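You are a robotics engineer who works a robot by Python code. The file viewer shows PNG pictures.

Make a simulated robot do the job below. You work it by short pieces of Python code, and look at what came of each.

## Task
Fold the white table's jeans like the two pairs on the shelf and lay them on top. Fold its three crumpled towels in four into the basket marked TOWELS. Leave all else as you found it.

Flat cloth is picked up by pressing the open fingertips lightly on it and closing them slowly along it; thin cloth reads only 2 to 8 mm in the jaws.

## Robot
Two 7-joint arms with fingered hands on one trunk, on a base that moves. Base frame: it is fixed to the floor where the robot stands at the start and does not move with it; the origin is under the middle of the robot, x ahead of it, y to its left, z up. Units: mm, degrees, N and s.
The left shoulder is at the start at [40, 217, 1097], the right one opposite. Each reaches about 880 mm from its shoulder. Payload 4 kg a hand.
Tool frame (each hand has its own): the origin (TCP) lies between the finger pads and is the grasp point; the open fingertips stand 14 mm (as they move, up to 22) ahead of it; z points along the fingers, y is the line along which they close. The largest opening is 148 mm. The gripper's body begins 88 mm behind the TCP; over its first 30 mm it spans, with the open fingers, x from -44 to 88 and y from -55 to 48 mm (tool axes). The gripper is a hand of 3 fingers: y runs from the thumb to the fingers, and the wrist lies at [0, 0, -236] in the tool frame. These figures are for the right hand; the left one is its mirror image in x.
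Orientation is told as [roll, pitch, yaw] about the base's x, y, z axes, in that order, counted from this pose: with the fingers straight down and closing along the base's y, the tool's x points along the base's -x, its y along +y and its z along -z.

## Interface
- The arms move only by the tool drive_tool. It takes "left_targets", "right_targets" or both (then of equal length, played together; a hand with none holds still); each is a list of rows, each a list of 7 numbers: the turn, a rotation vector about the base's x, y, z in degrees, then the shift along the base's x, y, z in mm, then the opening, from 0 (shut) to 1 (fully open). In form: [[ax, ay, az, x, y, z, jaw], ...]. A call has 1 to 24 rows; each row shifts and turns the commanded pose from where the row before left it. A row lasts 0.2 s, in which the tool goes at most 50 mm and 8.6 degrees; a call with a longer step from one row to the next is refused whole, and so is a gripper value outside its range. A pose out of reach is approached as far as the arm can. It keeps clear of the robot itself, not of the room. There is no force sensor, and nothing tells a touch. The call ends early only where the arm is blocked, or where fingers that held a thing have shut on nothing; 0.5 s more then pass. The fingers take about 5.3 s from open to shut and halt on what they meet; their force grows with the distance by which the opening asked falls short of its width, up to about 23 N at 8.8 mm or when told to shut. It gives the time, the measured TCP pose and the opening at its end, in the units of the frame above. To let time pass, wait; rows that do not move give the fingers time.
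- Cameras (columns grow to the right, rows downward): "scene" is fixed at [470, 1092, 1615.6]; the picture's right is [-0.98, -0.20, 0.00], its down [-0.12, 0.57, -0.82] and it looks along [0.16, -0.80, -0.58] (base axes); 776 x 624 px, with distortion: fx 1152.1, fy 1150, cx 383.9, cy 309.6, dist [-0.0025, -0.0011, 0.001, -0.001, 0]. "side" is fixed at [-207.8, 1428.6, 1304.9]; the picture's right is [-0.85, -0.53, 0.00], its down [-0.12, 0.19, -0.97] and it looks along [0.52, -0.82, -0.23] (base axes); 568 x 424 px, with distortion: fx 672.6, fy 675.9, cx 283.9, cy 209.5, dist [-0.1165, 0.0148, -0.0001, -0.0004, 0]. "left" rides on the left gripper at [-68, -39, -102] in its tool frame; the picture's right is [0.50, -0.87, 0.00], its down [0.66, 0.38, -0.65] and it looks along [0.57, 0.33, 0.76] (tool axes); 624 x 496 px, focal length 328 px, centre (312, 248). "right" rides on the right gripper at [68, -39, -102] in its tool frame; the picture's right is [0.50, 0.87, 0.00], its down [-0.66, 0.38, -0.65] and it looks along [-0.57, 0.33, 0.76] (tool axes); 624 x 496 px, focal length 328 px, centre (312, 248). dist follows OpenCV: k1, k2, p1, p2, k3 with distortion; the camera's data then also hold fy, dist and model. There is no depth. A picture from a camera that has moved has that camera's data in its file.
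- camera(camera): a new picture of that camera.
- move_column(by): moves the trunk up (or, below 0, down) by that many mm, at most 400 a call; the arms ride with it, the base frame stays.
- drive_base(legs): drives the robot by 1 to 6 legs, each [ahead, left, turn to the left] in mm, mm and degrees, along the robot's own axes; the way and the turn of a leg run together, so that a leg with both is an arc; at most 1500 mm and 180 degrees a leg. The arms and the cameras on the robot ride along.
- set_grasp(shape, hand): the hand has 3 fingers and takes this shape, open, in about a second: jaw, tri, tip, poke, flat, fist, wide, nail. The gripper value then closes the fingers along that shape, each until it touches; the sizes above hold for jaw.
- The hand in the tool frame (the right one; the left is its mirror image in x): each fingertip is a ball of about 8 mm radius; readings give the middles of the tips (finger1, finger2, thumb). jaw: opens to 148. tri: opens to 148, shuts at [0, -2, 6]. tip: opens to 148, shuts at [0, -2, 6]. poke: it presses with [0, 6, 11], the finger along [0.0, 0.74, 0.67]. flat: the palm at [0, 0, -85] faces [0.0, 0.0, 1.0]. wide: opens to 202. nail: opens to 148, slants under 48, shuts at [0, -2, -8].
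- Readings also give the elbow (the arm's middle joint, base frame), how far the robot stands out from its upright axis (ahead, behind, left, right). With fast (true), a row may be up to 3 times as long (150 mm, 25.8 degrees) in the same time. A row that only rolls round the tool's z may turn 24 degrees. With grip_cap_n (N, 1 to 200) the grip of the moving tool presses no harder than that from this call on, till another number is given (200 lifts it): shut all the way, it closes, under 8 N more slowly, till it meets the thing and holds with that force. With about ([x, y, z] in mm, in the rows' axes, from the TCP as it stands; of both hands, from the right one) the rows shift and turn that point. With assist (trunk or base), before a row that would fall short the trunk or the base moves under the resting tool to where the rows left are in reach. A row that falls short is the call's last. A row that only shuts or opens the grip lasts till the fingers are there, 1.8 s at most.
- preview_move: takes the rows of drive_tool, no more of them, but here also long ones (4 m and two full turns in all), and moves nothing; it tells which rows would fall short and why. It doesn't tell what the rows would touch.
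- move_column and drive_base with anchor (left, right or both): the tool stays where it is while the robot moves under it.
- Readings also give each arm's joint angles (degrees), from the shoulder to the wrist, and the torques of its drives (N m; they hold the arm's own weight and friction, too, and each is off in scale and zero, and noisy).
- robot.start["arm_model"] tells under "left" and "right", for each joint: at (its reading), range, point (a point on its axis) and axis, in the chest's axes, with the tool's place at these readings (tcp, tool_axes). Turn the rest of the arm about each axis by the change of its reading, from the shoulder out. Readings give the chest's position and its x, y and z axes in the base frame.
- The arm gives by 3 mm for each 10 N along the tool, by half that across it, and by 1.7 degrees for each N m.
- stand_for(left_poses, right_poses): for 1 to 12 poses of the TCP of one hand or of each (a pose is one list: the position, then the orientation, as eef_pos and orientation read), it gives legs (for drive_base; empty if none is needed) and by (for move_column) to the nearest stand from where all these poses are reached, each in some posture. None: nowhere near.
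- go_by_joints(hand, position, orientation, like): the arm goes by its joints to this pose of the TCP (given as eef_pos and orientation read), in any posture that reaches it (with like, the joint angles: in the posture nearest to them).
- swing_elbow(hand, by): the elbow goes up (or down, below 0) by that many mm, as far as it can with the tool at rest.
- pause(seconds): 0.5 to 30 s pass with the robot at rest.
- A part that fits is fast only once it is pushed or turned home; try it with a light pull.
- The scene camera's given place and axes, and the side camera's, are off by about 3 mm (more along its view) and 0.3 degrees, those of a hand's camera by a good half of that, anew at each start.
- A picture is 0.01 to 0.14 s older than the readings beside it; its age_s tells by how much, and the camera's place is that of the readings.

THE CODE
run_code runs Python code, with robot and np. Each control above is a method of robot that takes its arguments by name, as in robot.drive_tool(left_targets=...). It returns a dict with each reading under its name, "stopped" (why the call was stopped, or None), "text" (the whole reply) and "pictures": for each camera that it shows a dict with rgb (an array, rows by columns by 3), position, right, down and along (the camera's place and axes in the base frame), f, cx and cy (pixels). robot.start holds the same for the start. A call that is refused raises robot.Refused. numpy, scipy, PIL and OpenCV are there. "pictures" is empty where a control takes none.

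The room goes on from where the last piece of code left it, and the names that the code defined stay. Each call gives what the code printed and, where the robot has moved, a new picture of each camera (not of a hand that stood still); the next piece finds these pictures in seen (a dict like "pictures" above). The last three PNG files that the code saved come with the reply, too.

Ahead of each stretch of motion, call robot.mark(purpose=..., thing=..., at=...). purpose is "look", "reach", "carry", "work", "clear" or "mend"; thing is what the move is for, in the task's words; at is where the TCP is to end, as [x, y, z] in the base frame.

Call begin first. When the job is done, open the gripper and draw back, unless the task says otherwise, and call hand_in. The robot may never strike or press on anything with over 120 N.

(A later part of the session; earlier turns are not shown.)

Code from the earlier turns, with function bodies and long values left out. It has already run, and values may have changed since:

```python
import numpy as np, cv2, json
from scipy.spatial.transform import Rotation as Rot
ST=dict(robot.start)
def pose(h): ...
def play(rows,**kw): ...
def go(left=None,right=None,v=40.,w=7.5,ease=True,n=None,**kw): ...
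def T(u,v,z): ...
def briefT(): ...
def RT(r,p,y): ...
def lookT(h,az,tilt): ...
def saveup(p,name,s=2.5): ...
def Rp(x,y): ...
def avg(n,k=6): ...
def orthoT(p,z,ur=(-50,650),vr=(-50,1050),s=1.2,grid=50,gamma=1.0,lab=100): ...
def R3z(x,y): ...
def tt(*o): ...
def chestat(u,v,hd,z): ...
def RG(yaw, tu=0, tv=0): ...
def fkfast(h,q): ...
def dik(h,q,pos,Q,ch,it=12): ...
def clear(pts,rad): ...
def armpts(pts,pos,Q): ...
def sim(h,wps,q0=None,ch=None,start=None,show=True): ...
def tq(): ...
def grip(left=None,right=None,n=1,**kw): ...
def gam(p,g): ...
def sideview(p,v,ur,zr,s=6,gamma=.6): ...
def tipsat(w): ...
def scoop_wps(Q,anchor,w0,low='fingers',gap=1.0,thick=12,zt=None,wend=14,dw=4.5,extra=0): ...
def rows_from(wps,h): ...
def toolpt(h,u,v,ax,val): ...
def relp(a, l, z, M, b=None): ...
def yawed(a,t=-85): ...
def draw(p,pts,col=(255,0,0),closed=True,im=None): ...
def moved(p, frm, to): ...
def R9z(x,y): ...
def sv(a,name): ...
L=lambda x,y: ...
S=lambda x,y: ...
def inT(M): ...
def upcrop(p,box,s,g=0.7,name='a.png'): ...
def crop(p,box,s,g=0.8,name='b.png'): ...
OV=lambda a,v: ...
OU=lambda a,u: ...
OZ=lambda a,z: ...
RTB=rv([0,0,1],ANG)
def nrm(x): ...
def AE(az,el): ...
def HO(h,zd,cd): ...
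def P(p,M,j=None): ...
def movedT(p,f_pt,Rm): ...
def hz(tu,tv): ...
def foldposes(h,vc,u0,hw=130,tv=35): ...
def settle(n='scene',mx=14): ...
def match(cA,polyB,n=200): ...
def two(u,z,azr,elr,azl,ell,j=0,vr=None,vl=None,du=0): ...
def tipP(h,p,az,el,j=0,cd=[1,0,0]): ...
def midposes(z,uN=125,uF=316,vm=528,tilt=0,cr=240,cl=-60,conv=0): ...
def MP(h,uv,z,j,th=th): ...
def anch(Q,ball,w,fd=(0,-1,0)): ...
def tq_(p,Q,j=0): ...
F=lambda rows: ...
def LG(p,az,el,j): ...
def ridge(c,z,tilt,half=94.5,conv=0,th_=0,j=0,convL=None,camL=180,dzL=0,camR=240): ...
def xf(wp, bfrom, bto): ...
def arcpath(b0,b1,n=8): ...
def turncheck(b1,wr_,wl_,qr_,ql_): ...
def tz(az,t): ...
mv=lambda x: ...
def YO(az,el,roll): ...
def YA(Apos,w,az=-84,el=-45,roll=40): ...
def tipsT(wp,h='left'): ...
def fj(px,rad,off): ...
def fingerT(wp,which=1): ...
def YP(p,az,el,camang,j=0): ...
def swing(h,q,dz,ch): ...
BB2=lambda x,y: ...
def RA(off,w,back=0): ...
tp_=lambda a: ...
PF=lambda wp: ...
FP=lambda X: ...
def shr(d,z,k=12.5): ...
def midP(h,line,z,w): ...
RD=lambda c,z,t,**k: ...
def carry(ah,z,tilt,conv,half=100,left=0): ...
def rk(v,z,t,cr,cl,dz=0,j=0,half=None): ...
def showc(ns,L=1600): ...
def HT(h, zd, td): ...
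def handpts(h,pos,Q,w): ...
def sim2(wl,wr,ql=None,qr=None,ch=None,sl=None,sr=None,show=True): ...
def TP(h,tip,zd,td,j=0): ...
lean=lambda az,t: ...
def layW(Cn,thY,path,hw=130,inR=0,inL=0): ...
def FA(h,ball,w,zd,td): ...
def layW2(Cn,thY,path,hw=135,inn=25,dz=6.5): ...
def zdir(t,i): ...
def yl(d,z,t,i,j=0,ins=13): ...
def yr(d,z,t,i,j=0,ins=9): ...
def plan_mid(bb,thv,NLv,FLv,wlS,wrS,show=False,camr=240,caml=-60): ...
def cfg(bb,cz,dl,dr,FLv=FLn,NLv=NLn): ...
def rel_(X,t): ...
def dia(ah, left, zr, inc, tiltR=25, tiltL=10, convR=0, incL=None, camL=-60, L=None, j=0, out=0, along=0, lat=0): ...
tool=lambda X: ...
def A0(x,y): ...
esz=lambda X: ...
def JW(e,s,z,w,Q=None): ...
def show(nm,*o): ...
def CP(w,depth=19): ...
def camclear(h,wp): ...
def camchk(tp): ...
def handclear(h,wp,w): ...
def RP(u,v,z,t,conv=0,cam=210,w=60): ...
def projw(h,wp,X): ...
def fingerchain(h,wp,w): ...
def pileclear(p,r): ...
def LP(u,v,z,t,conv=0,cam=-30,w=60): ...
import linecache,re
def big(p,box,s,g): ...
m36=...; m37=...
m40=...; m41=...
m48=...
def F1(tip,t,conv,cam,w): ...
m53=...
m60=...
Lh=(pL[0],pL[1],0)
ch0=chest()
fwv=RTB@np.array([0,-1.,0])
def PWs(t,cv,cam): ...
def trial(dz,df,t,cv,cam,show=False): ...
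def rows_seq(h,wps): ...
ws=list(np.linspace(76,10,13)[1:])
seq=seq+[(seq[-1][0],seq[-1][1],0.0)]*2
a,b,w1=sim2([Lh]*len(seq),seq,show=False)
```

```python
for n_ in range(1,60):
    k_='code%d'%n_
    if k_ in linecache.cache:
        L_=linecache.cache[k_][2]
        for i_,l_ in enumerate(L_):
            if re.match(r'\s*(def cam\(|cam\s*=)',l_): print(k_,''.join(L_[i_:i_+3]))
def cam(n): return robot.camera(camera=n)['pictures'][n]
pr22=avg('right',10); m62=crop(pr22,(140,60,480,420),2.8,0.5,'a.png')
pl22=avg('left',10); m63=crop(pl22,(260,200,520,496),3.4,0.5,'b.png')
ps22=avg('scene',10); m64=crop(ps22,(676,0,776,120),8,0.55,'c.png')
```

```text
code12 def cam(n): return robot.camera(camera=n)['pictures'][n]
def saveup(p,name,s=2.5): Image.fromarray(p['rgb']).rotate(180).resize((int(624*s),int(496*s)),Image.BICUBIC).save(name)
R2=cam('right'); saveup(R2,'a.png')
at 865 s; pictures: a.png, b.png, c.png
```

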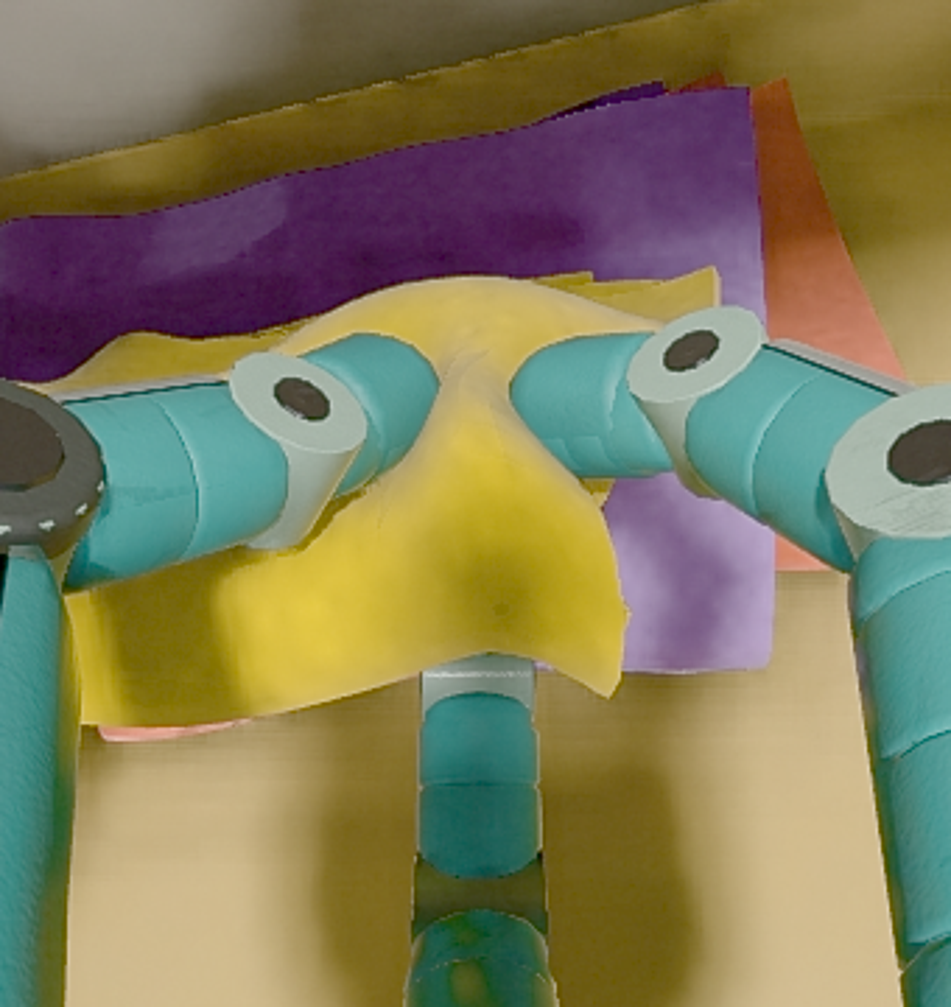

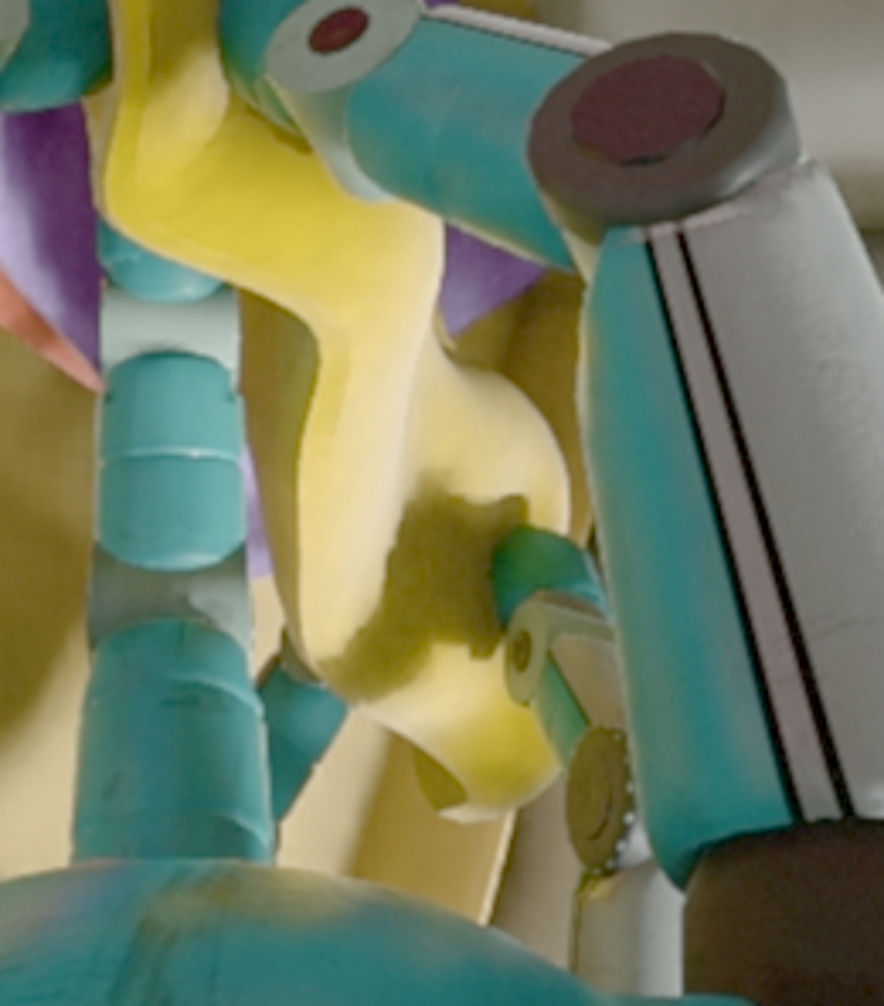

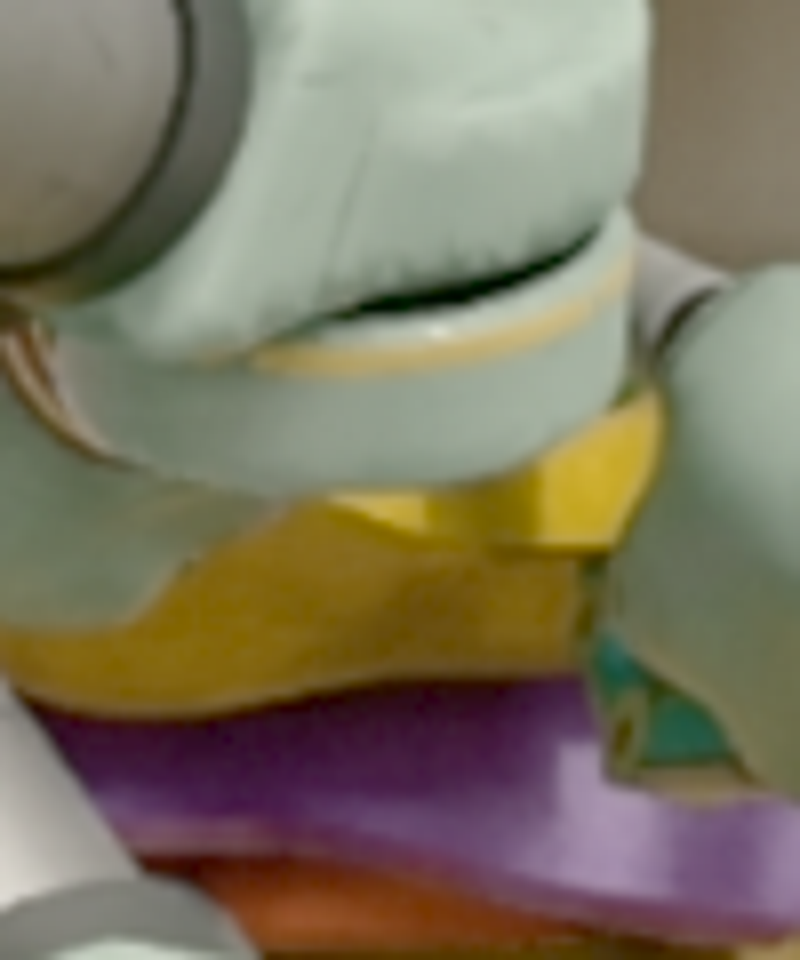

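```python
wr=[RP(-329,-166,1015,73,2,255,0),RP(-335,-195,1042,73,4,254,0),RP(-341,-232,1055,73,5,254,0)]
wl=[LP(-191,-166,1030,64,2,-30,0),LP(-196,-190,1062,70,2,-30,0),LP(-201,-228,1074,74,2,-30,0)]
a_,b_,w2=sim2(wl,wr); cc=camchk(list(zip(wr,wl))); print(w2,cc,[handclear('right',x,10) for x in wr],[handclear('left',x,5) for x in wl])
if w2[0]<3 and w2[1]>28 and w2[2]>18 and min(c_[1][0] for c_ in cc)>45:
    robot.mark(purpose='mend',thing='yellow towel (lay it flat anew in the basket marked TOWELS)',at=list(map(float,T(-341,-195,945))))
    go(left=wl,right=wr,v=11,w=4); briefT(); print(ST['left_fingertips'],ST['right_fingertips']); settle()
    pr23=avg('right',10); m65=crop(pr23,(60,60,500,420),2.2,0.5,'a.png')
    pl23=avg('left',10); m66=crop(pl23,(60,40,480,496),2.1,0.5,'b.png')
    ps23=avg('scene',10); m67=crop(ps23,(626,0,776,130),6.5,0.55,'c.png')
```

```text
L [-191. -166. 1030.] [ 119   27 -124   97 -155   62   82] 0.0  R [-329. -166. 1015.] [ 123   -3 -141   88 -160   59   70] 0.0 (66, 'pink') gap 38
 L [-196. -190. 1062.] [ 119   26 -123   93 -160   61   84] 0.0  R [-335. -195. 1042.] [ 122   -1 -140   81 -156   50   66] 0.0 (52, 'up1') gap 44
 L [-201. -228. 1074.] [ 115   23 -122   83 -162   56   84] 0.0  R [-341. -232. 1055.] [ 119   -1 -140   70 -149   41   61] 0.0 (40, 'up1') gap 48
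[ 0. 40. 38.] [('r', (112, 'up1')), ('l', (61, 'pink')), ('r', (86, 'up1')), ('l', (83, 'pink')), ('r', (73, 'up1')), ('l', (90, 'up1'))] [(68, 'trayF'), (63, 'up1'), (50, 'up1')] [(43, 'pink'), (51, 'pink'), (59, 'pink')]
left T [-201.  -228.3 1074.2] rpyT [-74.1   0.9  -1.8] open 4.8 elbowT [   6.2  188.1 1210. ] q [115.8, 23.1, -121.6, 84.7, -162.4, 57.3, 84.4]
right T [-341.3 -232.5 1055.2] rpyT [-67.6  40.6  20.2] open 25.3 elbowT [-539.1  193.2 1223. ] q [117.2, 2.2, -132.2, 71.6, -152.6, 46.3, 53.5]
baseT [-315.8  561.7  -92.5] chest z 1072.8 t 867.9 stopped None
[[-11.3, 6.4, 6.8], [11.0, 7.1, 6.0], [-0.2, -12.3, 6.7]] [[11.9, 6.1, 1.9], [-11.2, 5.8, 3.2], [-0.2, -15.1, 3.2]]
still after 1
at 869 s; pictures: scene, right, left, side, a.png, b.png, c.png
```

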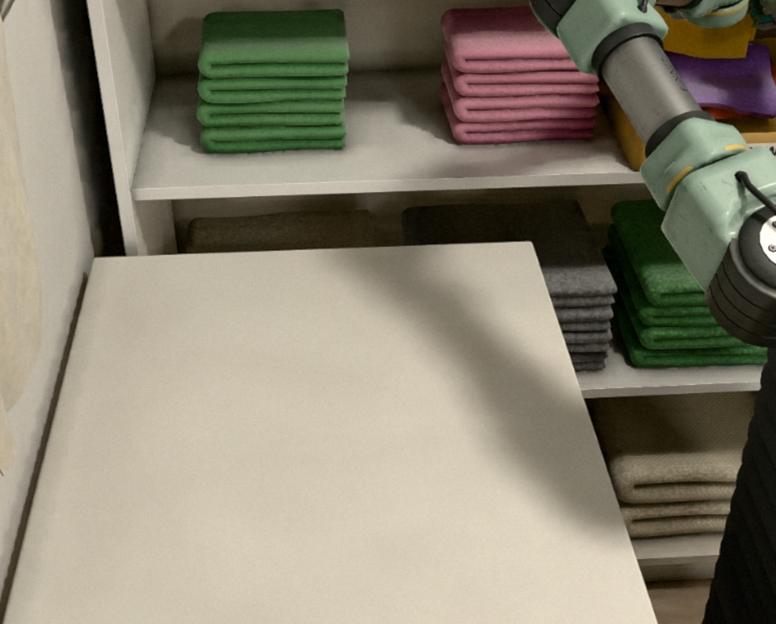

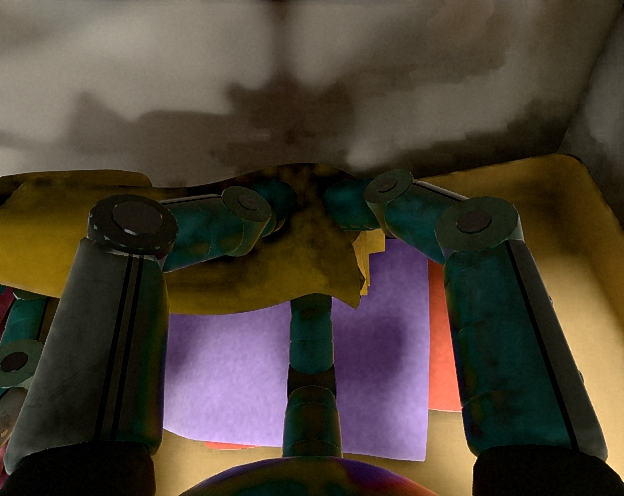

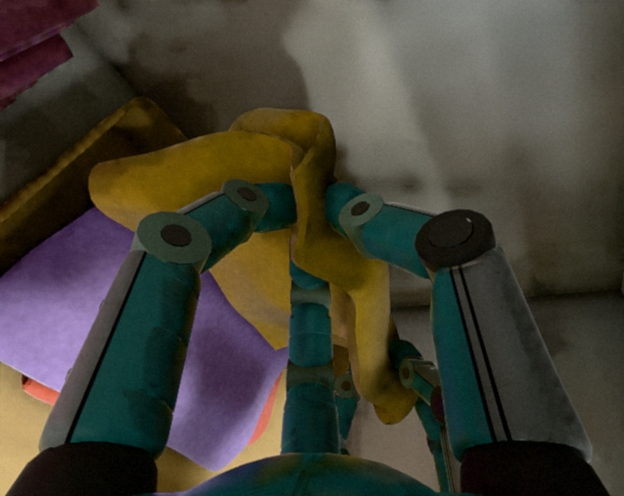

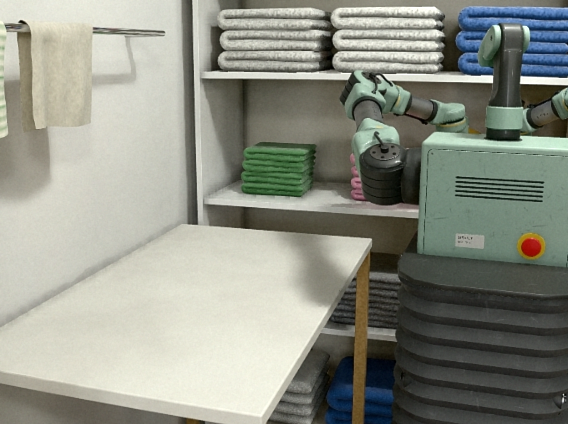

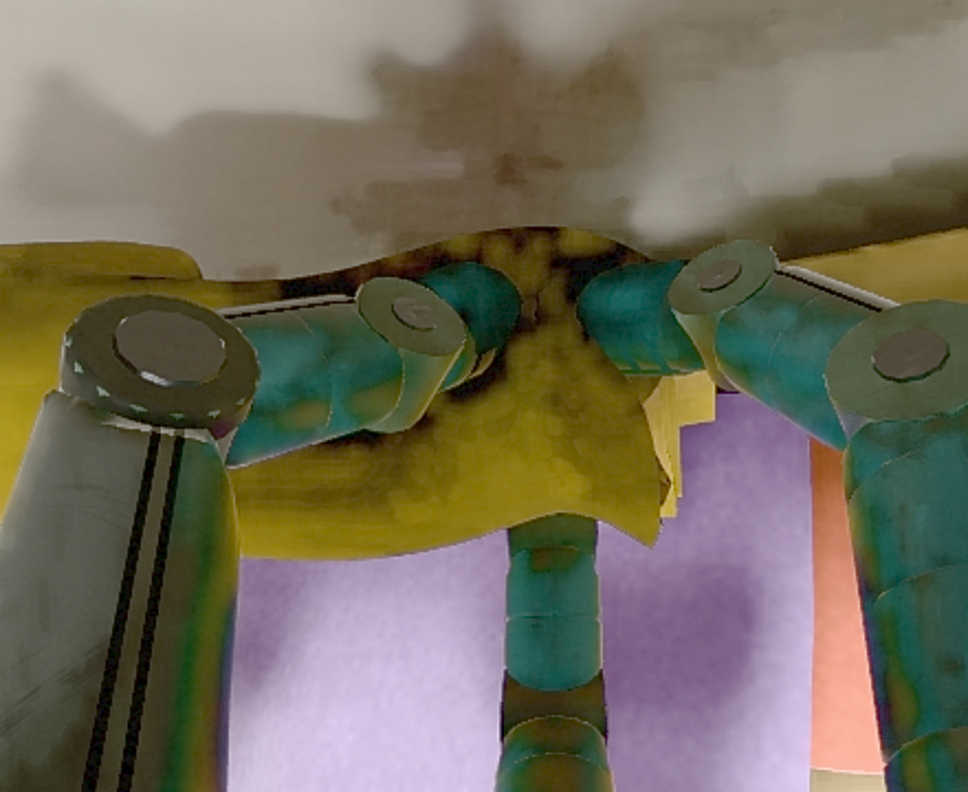

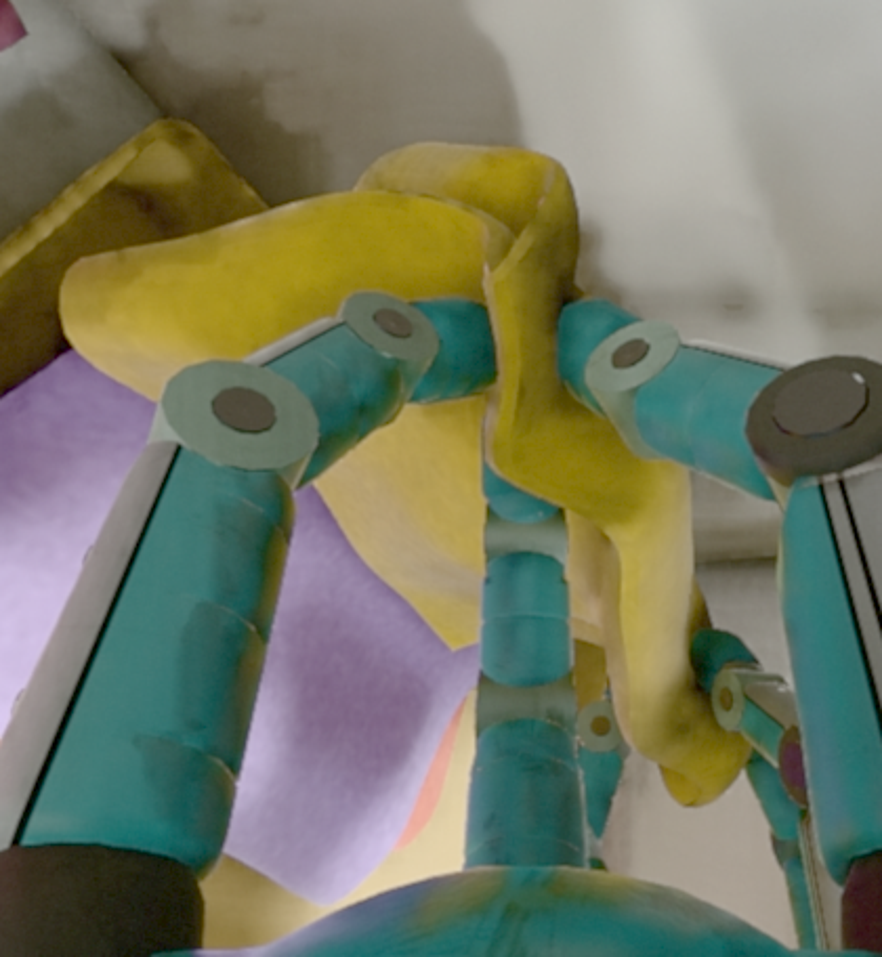

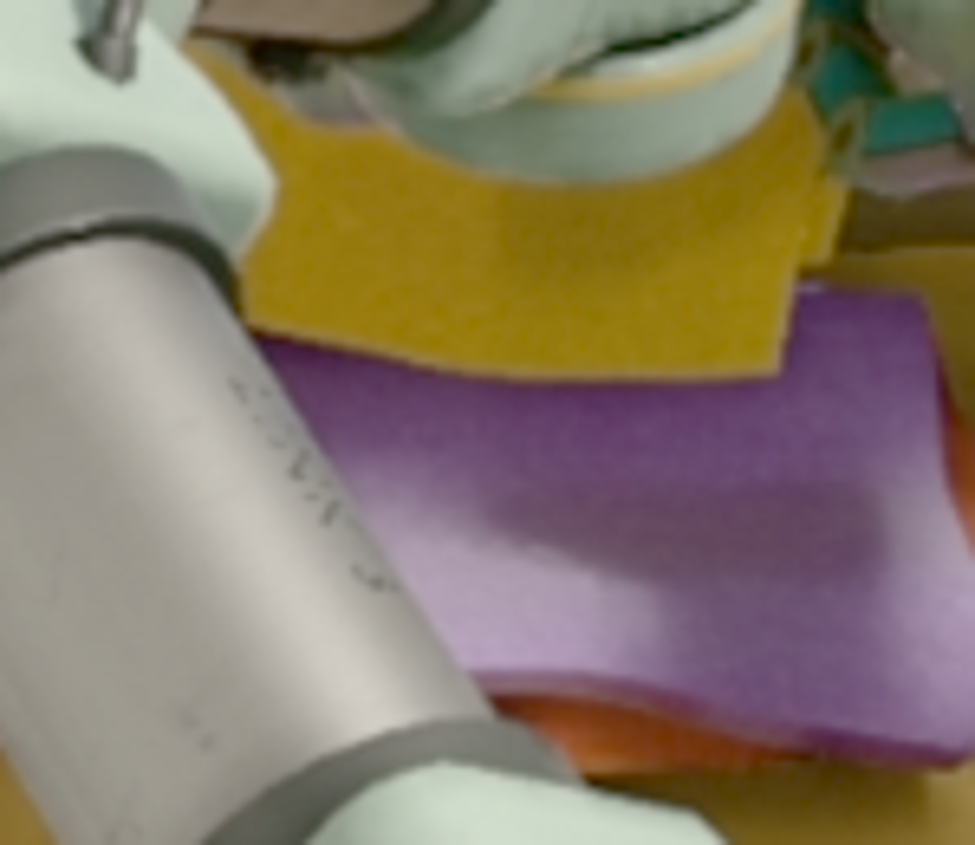

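```python
print('low R',tt(m67(780,372),m66(452,648),m65(676,516)))
print('top R',tt(m67(828,260),m65(714,421)))
print('mid R',[OZ(m65(681,497),z).tolist() for z in (950,970)])
Bf=m66
for c in [(250,322),(350,348),(480,374),(620,378)]:
    print('bottom edge',c,match(m67(*c),[(75,260),(60,300),(70,345),(160,400),(315,487),(380,570),(452,648)]))
print('low L',[OZ(m66(70,270),z).tolist() for z in (935,950,965)])
print('top L',[OZ(m66(385,160),z).tolist() for z in (935,950,965,1000)],tt(m66(400,150),m65(185,255)))
print('purple FR',tt(m66(325,903),(pr23,425,461)),'purple far R',tt(m67(920,295),m62(748,88)), 'purple far L',tt(m60(272,122),(pr22,139,139)))
print('purple FL',tt((pr23,163,427),m60(0,0)) if 0 else OZ((pr23,165,428),905))
Bf=m62
for c in [(810,288),(870,292)]: print(match(m67(*c),[(420,140),(550,120),(650,97),(748,88)]))
```

```text
low R (array([-346.8, -250.2,  944.8]), [2.2, 2.3, 1.2])
top R (array([-362.8, -271.1,  964.2]), [1.3, 1.3])
mid R [[-351.0, -253.0, 950.0], [-352.0, -244.0, 970.0]]
bottom edge (250, 322) (array([-224. , -250.4,  962.3]), [0.3, 0.3])
bottom edge (350, 348) (array([-250.1, -258. ,  952.2]), [0.1, 0.1])
bottom edge (480, 374) (array([-280.4, -256.8,  945.7]), [0.0, 0.0])
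bottom edge (620, 378) (array([-310.9, -252.6,  945.4]), [0.3, 0.3])
low L [[-150.0, -271.0, 935.0], [-149.0, -262.0, 950.0], [-147.0, -252.0, 965.0]]
top L [[-206.0, -430.0, 935.0], [-200.0, -409.0, 950.0], [-194.0, -388.0, 965.0], [-181.0, -338.0, 1000.0]] (array([-182.7, -348.2, 1002.8]), [2.1, 2.1])
purple FR (array([-369.5, -153.6,  896.8]), [0.8, 0.8]) purple far R (array([-390.3, -280.7,  950.4]), [1.9, 1.9]) purple far L (array([-172.3, -314.9,  937.2]), [2.6, 2.6])
purple FL [-176. -173.  905.]
(array([-360.1, -274.6,  956.7]), [0.0, 0.0])
(array([-374.6, -275.6,  954.9]), [0.1, 0.1])
at 869 s; pictures: none, as the robot has not moved
```

```python
print('purple far R',tt(m40(145,142),m53(575,87)),'far L',tt(m41(468,112),m48(213,100),(pr22,139,139)))
wr=[RP(-352,-268,1053,73,5,254,0),RP(-356,-284,1046,73,5,254,0),RP(-356,-283,1035,73,5,254,0),RP(-353,-262,1031,72,5,254,0),RP(-350,-241,1023,71,5,254,0),RP(-347,-218,1004,68,5,254,0)]
wl=[LP(-211,-258,1072,74,2,-30,0),LP(-215,-273,1065,73,2,-30,0),LP(-215,-272,1056,72,2,-30,0),LP(-212,-252,1053,70,2,-30,0),LP(-209,-231,1046,68,2,-30,0),LP(-206,-206,1026,65,1,-30,0)]
a_,b_,w2=sim2(wl,wr); cc=camchk(list(zip(wr,wl))); print(w2,min(c_[1] for c_ in cc),[handclear('right',x,10) for x in wr],[handclear('left',x,5) for x in wl])
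if w2[0]<3 and w2[1]>25 and w2[2]>18 and min(c_[1][0] for c_ in cc)>45:
    go(left=wl,right=wr,v=9,w=4); briefT(); print(ST['left_fingertips'],ST['right_fingertips'])
    pr24=avg('right',10); m68=crop(pr24,(60,60,500,420),2.2,0.5,'a.png')
    pl24=avg('left',10); m69=crop(pl24,(100,0,520,456),2.1,0.5,'b.png')
    ps24=avg('scene',10); m70=crop(ps24,(626,0,776,130),6.5,0.55,'c.png')
```

```text
purple far R (array([-393.2, -284.8,  945.1]), [0.1, 0.1]) far L (array([-171.2, -315.9,  934.7]), [1.5, 2.8, 4.3])
 L [-211. -258. 1072.] [ 112   19 -121   73 -158   51   82] 0.0  R [-352. -268. 1053.] [ 112    0 -132   57 -144   37   47] 0.1 (33, 'up1') gap 50
 L [-215. -273. 1065.] [ 111   17 -120   68 -154   48   79] 0.0  R [-356. -284. 1046.] [ 109   -1 -133   51 -140   33   43] 0.1 (34, 'up1') gap 51
 L [-215. -272. 1056.] [ 110   17 -121   68 -153   48   79] 0.1  R [-356. -283. 1035.] [ 109   -1 -133   51 -143   34   45] 0.0 (38, 'up1') gap 52
 L [-212. -252. 1053.] [ 112   19 -121   74 -152   51   79] 0.0  R [-353. -262. 1031.] [ 111    1 -133   60 -147   39   50] 0.1 (37, 'up1') gap 53
 L [-209. -231. 1046.] [ 114   21 -122   80 -152   54   79] 0.0  R [-350. -241. 1023.] [ 113    2 -133   68 -151   43   53] 0.0 (40, 'up1') gap 53
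 L [-206. -206. 1026.] [ 115   22 -123   86 -153   58   80] 0.0  R [-347. -218. 1004.] [ 114    3 -133   74 -151   46   54] 0.0 (48, 'up1') gap 49
[ 0.1 33.  49.2] (73, 'up1') [(52, 'up1'), (59, 'up1'), (70, 'up1'), (73, 'up1'), (79, 'up1'), (89, 'trayF')] [(67, 'pink'), (68, 'pink'), (65, 'pink'), (62, 'pink'), (58, 'pink'), (54, 'pink')]
left T [-206.1 -206.4 1026.3] rpyT [-64.7   0.3  -1.3] open 4.8 elbowT [   2.8  187.  1211. ] q [115.9, 22.5, -123.2, 87.2, -152.5, 58.2, 79.8]
right T [-346.8 -217.6 1003.7] rpyT [-61.8  38.3  23.7] open 25.0 elbowT [-553.8  184.7 1203. ] q [113.5, 4.6, -129.7, 75.6, -153.6, 49.3, 51.4]
baseT [-315.8  561.7  -92.5] chest z 1073.3 t 872.7 stopped None
[[-11.3, 6.4, 6.8], [11.0, 7.1, 6.0], [-0.2, -12.3, 6.7]] [[11.9, 6.1, 1.9], [-11.2, 5.8, 3.2], [-0.2, -15.1, 3.2]]
at 873 s; pictures: scene, right, left, side, a.png, b.png, c.png
```

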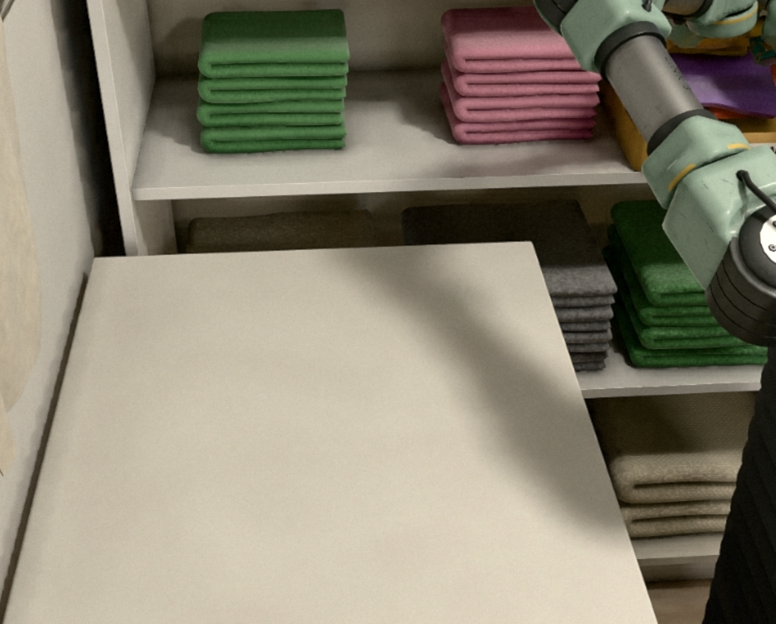

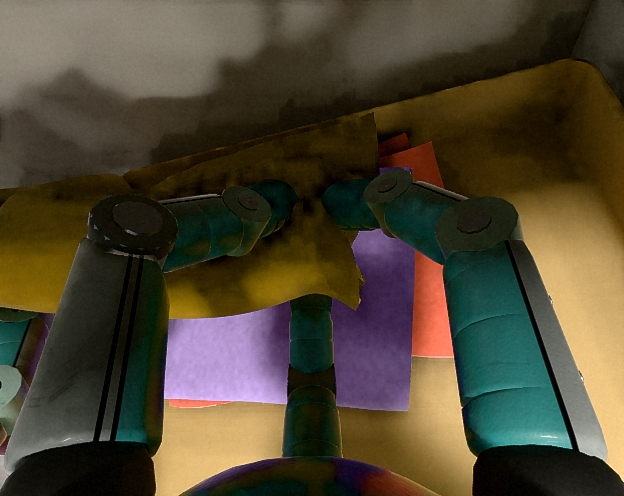

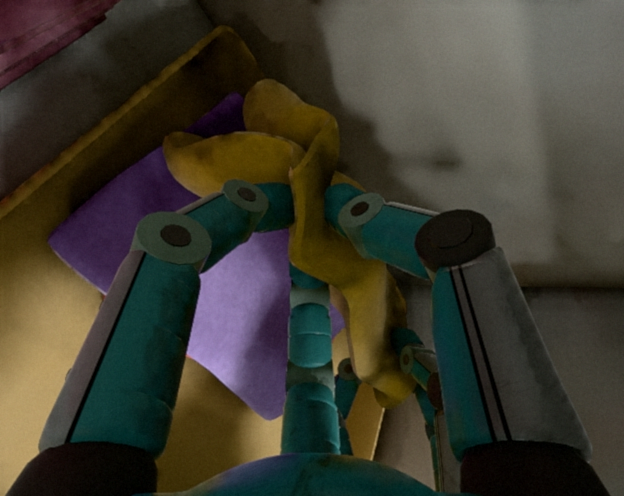

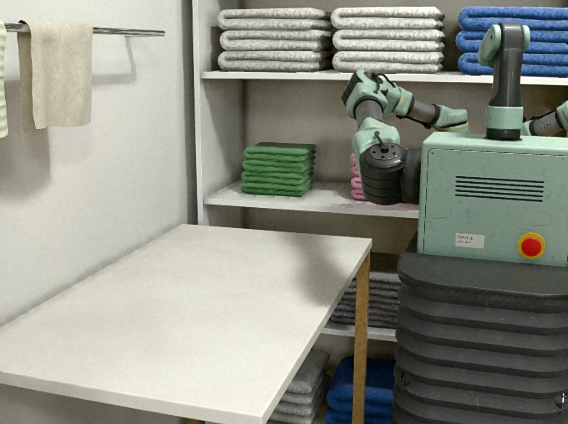

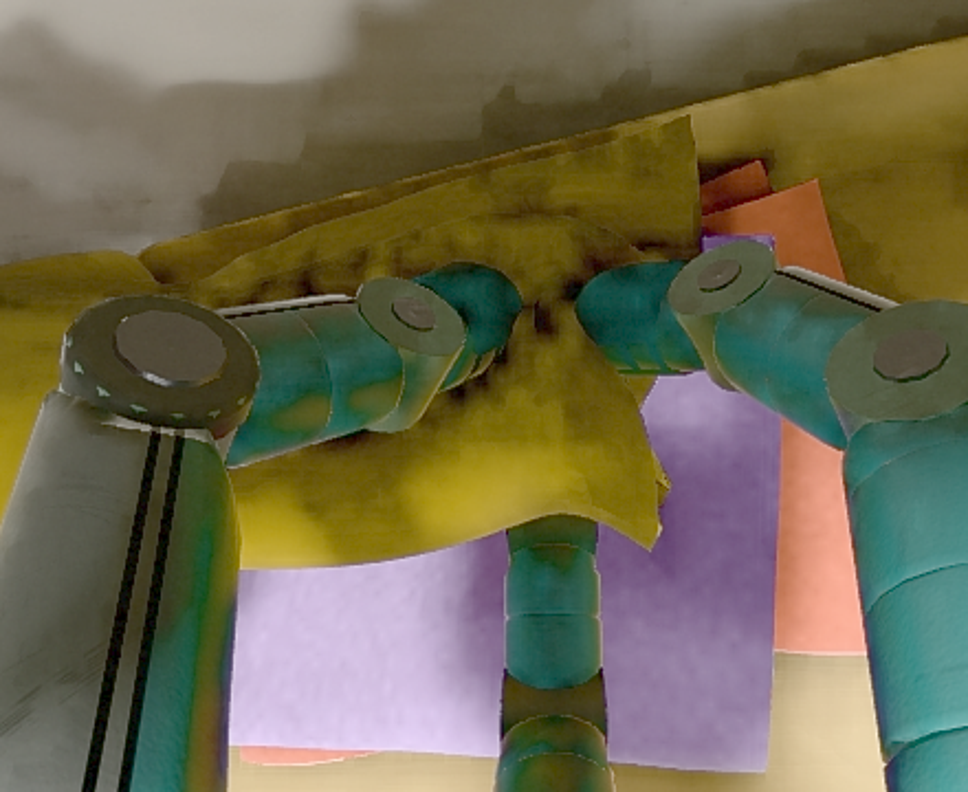

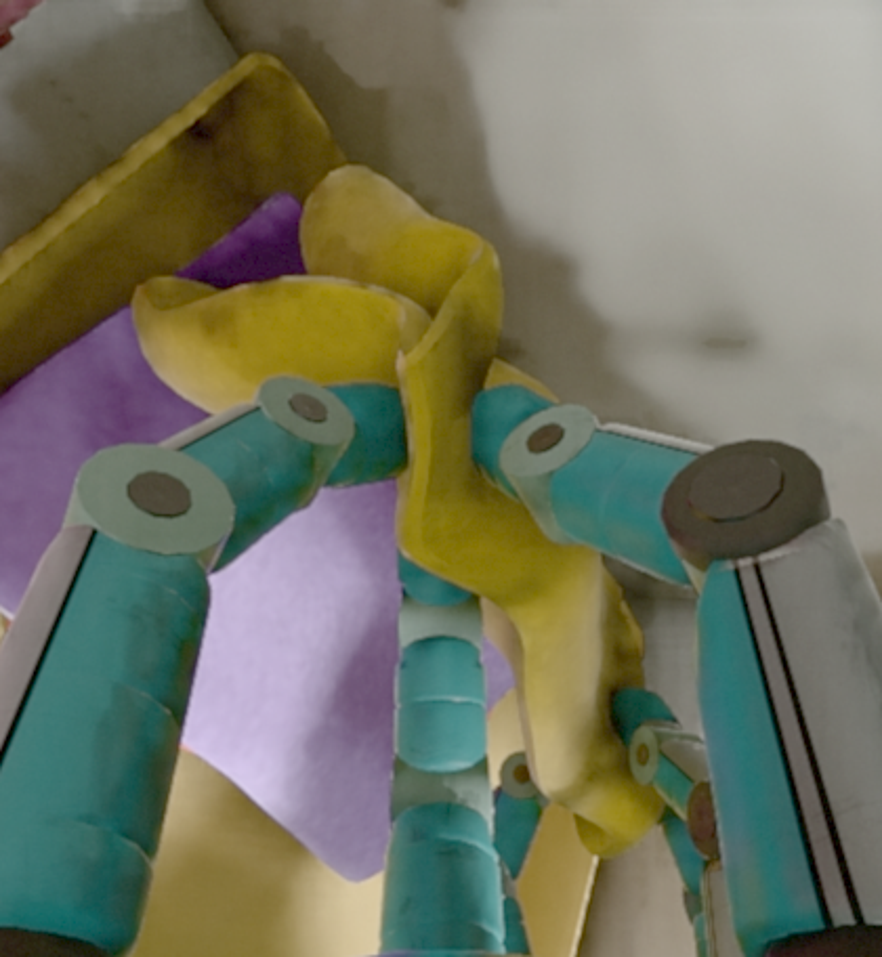

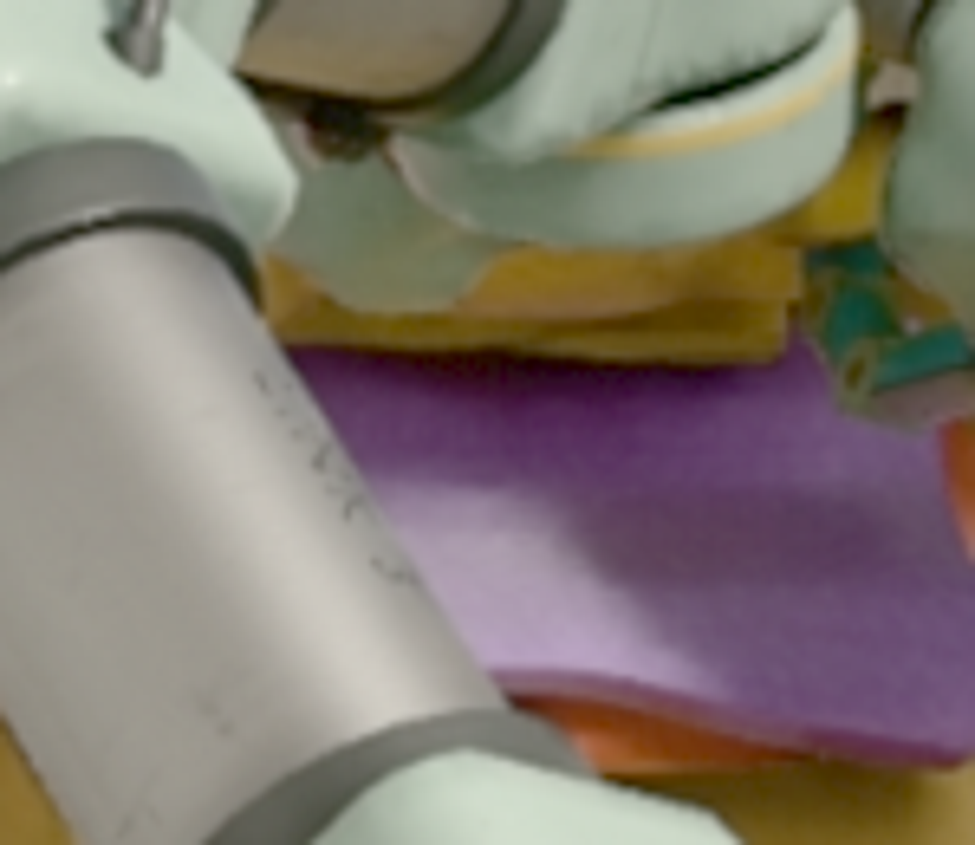

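```python
print('low edge R',[OV(m70(780,358),v).tolist() for v in (-240,-260,-280,-300)])
print('band R',[OV(m70(795,300),v).tolist() for v in (-240,-260,-280,-300)])
print('low edge mid',[OV(m70(500,352),v).tolist() for v in (-240,-260,-280,-300)])
print('low L',[OZ(m69(140,290),z).tolist() for z in (915,925,935,945)])
print('top L',[OZ(m69(345,170),z).tolist() for z in (945,960,975)],tt(m69(345,170),m68(135,258)))
print('top R',[OZ(m68(690,118),z).tolist() for z in (950,965,980)])
print('purple far R now',[OZ(m68(773,237),z).tolist() for z in (935,945)])
pl24=avg('left',24); big(pl24,(150,70,330,250),5.5,0.45).save('a.png')
ps24=avg('scene',24); big(ps24,(660,20,776,80),9,0.45).save('b.png')
```

```text
low edge R [[-342.0, -240.0, 955.0], [-350.0, -260.0, 946.0], [-358.0, -280.0, 938.0], [-366.0, -300.0, 929.0]]
band R [[-343.0, -240.0, 969.0], [-351.0, -260.0, 960.0], [-359.0, -280.0, 952.0], [-367.0, -300.0, 943.0]]
low edge mid [[-278.0, -240.0, 958.0], [-285.0, -260.0, 949.0], [-293.0, -280.0, 941.0], [-300.0, -300.0, 932.0]]
low L [[-164.0, -258.0, 915.0], [-163.0, -251.0, 925.0], [-161.0, -245.0, 935.0], [-160.0, -238.0, 945.0]]
top L [[-177.0, -330.0, 945.0], [-173.0, -311.0, 960.0], [-169.0, -293.0, 975.0]] (array([-175.7, -324.4,  951.9]), [1.9, 1.9])
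top R [[-376.0, -329.0, 950.0], [-376.0, -312.0, 965.0], [-376.0, -296.0, 980.0]]
purple far R now [[-394.0, -291.0, 935.0], [-393.0, -283.0, 945.0]]
at 873 s; pictures: a.png, b.png
```

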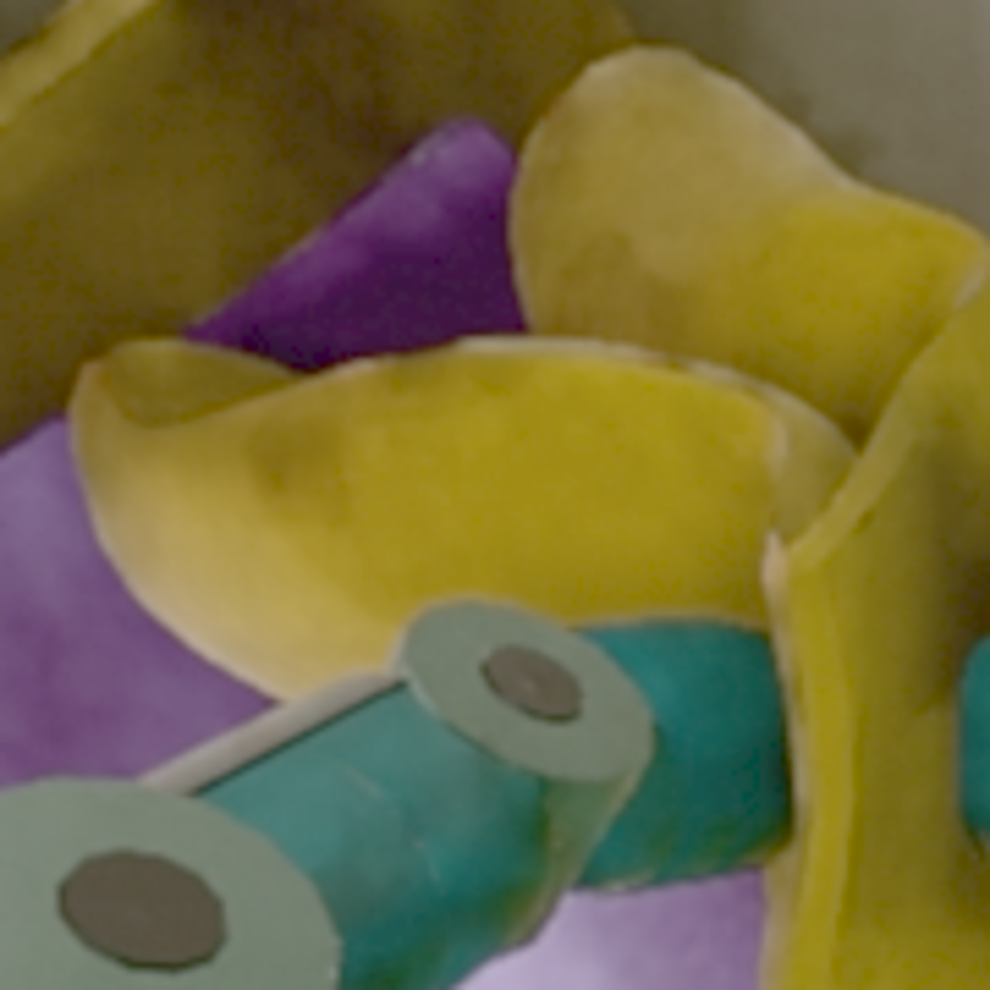

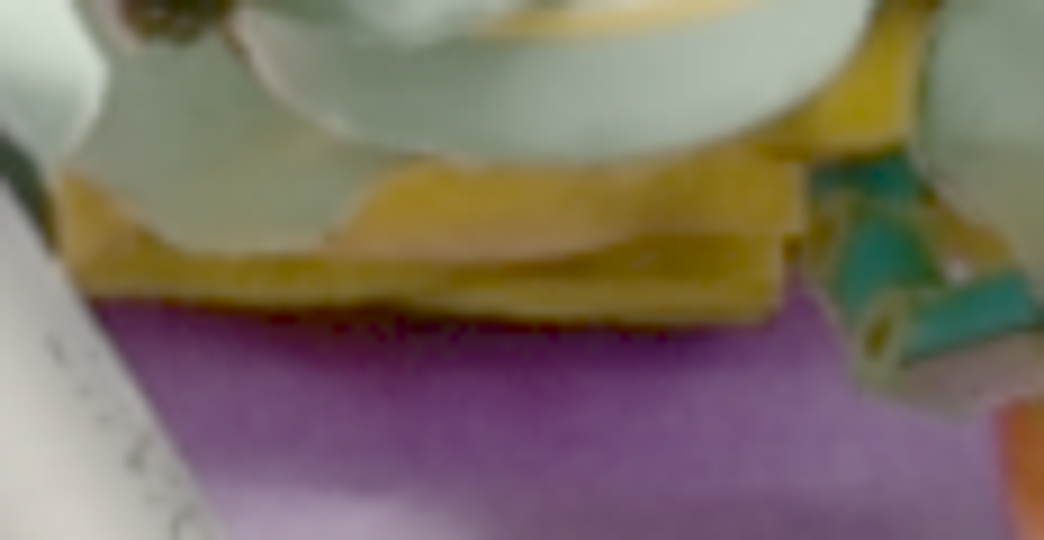

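```python
Bf=m37
for c in [(20,217),(140,212),(280,177),(420,140),(550,120),(650,97),(748,88)]:
    print('far edge',c,match(m62(*c),[(293,195),(305,240),(340,310),(388,415),(440,520),(478,600),(490,650)]))
Bf=m36
for c in [(140,212),(280,177),(420,140),(550,120),(650,97)]:
    print('far edge (side view)',c,match(m62(*c),[(205,-60),(190,0),(175,120),(160,200),(148,300),(138,380)]))
Bf=m40
for c in [(20,217),(140,212),(280,177),(420,140),(550,120),(650,97),(748,88)]:
    print('far edge (low view)',c,match(m62(*c),[(140,140),(125,190),(115,280),(105,400),(90,520),(75,625)]))
Bf=m40
for c in [(755,150),(762,250),(770,450),(773,600)]:
    print('right edge',c,match(m62(*c),[(145,142),(200,185),(270,240),(330,310),(365,380),(395,460),(450,545),(530,592)]))
```

```text
far edge (20, 217) (array([-247.5, -214.9, 1001.8]), [0.0, 0.0])
far edge (140, 212) (array([-197.9, -350.1,  909.6]), [0.0, 0.0])
far edge (280, 177) (array([-268.3, -295.8,  945.2]), [0.0, 0.0])
far edge (420, 140) (array([-311.3, -278.2,  957.4]), [0.0, 0.0])
far edge (550, 120) (array([-343.7, -348. ,  908.7]), [0.0, 0.0])
far edge (650, 97) (array([-377.3, -355.8,  903.2]), [0.0, 0.0])
far edge (748, 88) (array([-459.7, -569.1,  754. ]), [0.0, 0.0])
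far edge (side view) (140, 212) (array([-200.8, -352.6,  914.1]), [5.7, 5.7])
far edge (side view) (280, 177) (array([-264.6, -307. ,  938. ]), [0.1, 0.1])
far edge (side view) (420, 140) (array([-307.3, -303.9,  941. ]), [0.1, 0.1])
far edge (side view) (550, 120) (array([-343.5, -289.8,  946.9]), [0.0, 0.0])
far edge (side view) (650, 97) (array([-368.9, -286.7,  948.7]), [0.0, 0.0])
far edge (low view) (20, 217) (array([-170.2, -330.9,  930.3]), [0.1, 0.1])
far edge (low view) (140, 212) (array([-223.3, -301.3,  941.2]), [0.0, 0.0])
far edge (low view) (280, 177) (array([-265.7, -303.7,  940. ]), [0.1, 0.1])
far edge (low view) (420, 140) (array([-306.7, -308. ,  938.3]), [0.0, 0.0])
far edge (low view) (550, 120) (array([-343.5, -294.3,  944.1]), [0.1, 0.1])
far edge (low view) (650, 97) (array([-369.6, -291.9,  945.3]), [0.1, 0.1])
far edge (low view) (748, 88) (array([-392.7, -284.5,  946.3]), [0.0, 0.0])
right edge (755, 150) (array([-392. , -272.6,  937.2]), [0.1, 0.1])
right edge (762, 250) (array([-389.2, -251. ,  924.2]), [0.1, 0.1])
right edge (770, 450) (array([-378. , -193.6,  919.6]), [0.1, 0.1])
right edge (773, 600) (array([-372. , -163.2,  908.3]), [0.1, 0.1])
at 873 s; pictures: none, as the robot has not moved
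```

```python
wr=[RP(-348,-222,1012,69,5,254,0),RP(-350,-232,1022,71,5,254,0),RP(-351,-234,1022,71,5,254,0),RP(-351,-232,1020,71,5,254,0),RP(-349,-214,1018,70,5,254,0),RP(-346,-194,1008,68,5,254,0),RP(-344,-176,990,66,5,254,0)]
wl=[LP(-211,-220,1048,68,2,-30,0),LP(-219,-255,1056,71,2,-30,0),LP(-222,-277,1050,72,2,-30,0),LP(-222,-277,1033,71,2,-30,0),LP(-216,-246,1031,68,2,-30,0),LP(-210,-215,1018,65,1,-30,0),LP(-205,-187,993,63,0,-30,0)]
a_,b_,w2=sim2(wl,wr); cc=camchk(list(zip(wr,wl))); print(w2,min(c_[1] for c_ in cc),[handclear('right',x,10) for x in wr],[handclear('left',x,5) for x in wl],[round(np.linalg.norm(x[0]-y[0])) for x,y in zip(wl,wr)])
if w2[0]<3 and w2[1]>25 and w2[2]>18 and min(c_[1][0] for c_ in cc)>45:
    go(left=wl,right=wr,v=9,w=4); briefT(); print(ST['left_fingertips'],ST['right_fingertips'])
    pr25=avg('right',10); m71=crop(pr25,(60,40,500,400),2.2,0.5,'a.png')
    pl25=avg('left',10); m72=crop(pl25,(100,0,520,456),2.1,0.5,'b.png')
    ps25=avg('scene',16); m73=crop(ps25,(626,0,776,130),6.5,0.5,'c.png')
```

```text
L [-211. -220. 1048.] [ 115   22 -122   83 -154   56   80] 0.0  R [-348. -222. 1012.] [ 113    4 -130   73 -153   48   50] 0.0 (43, 'up1') gap 50
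 L [-219. -255. 1056.] [ 112   18 -121   73 -154   51   79] 0.0  R [-350. -232. 1022.] [ 112    4 -129   71 -154   47   51] 0.2 (37, 'up1') gap 45
 L [-222. -277. 1050.] [ 109   15 -120   66 -153   47   78] 0.0  R [-351. -234. 1022.] [ 112    4 -129   70 -154   46   51] 0.0 (42, 'up1') gap 43
 L [-222. -277. 1033.] [ 107   15 -120   65 -153   47   79] 0.0  R [-351. -232. 1020.] [ 112    4 -129   71 -155   47   51] 0.0 (53, 'up1') gap 42
 L [-216. -246. 1031.] [ 111   19 -121   75 -153   52   79] 0.0  R [-349. -214. 1018.] [ 114    5 -130   76 -156   50   52] 0.0 (51, 'up1') gap 44
 L [-210. -215. 1018.] [ 113   21 -123   84 -153   57   80] 0.0  R [-346. -194. 1008.] [ 115    5 -130   81 -155   53   53] 0.0 (55, 'up1') gap 44
 L [-205. -187.  993.] [ 114   23 -124   91 -156   62   83] 0.0  R [-344. -176.  990.] [ 116    6 -130   85 -156   55   54] 0.0 (65, 'pink') gap 41
[ 0.2 37.  41. ] (54, 'pink') [(88, 'up1'), (80, 'up1'), (80, 'up1'), (82, 'up1'), (83, 'up1'), (79, 'trayF'), (57, 'trayF')] [(61, 'pink'), (69, 'pink'), (70, 'pink'), (63, 'pink'), (61, 'pink'), (52, 'pink'), (33, 'pink')] [142, 137, 139, 137, 137, 138, 139]
left T [-204.7 -187.1  993.2] rpyT [-63.1   0.    0.4] open 4.8 elbowT [   2.   184.1 1205. ] q [115.1, 22.4, -125.3, 92.0, -156.3, 62.8, 84.3]
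right T [-344.4 -176.   989.2] rpyT [-58.9  37.4  25.6] open 24.6 elbowT [-564.1  192.7 1218. ] q [116.3, 6.3, -130.1, 86.7, -156.1, 55.6, 54.4]
baseT [-315.8  561.7  -92.5] chest z 1072.8 t 878.1 stopped None
[[-11.2, 7.5, 6.7], [11.0, 7.1, 6.0], [-0.2, -12.3, 6.7]] [[11.9, 6.1, 1.9], [-11.2, 5.8, 3.2], [-0.2, -15.1, 3.2]]
at 878 s; pictures: scene, right, left, side, a.png, b.png, c.png
```

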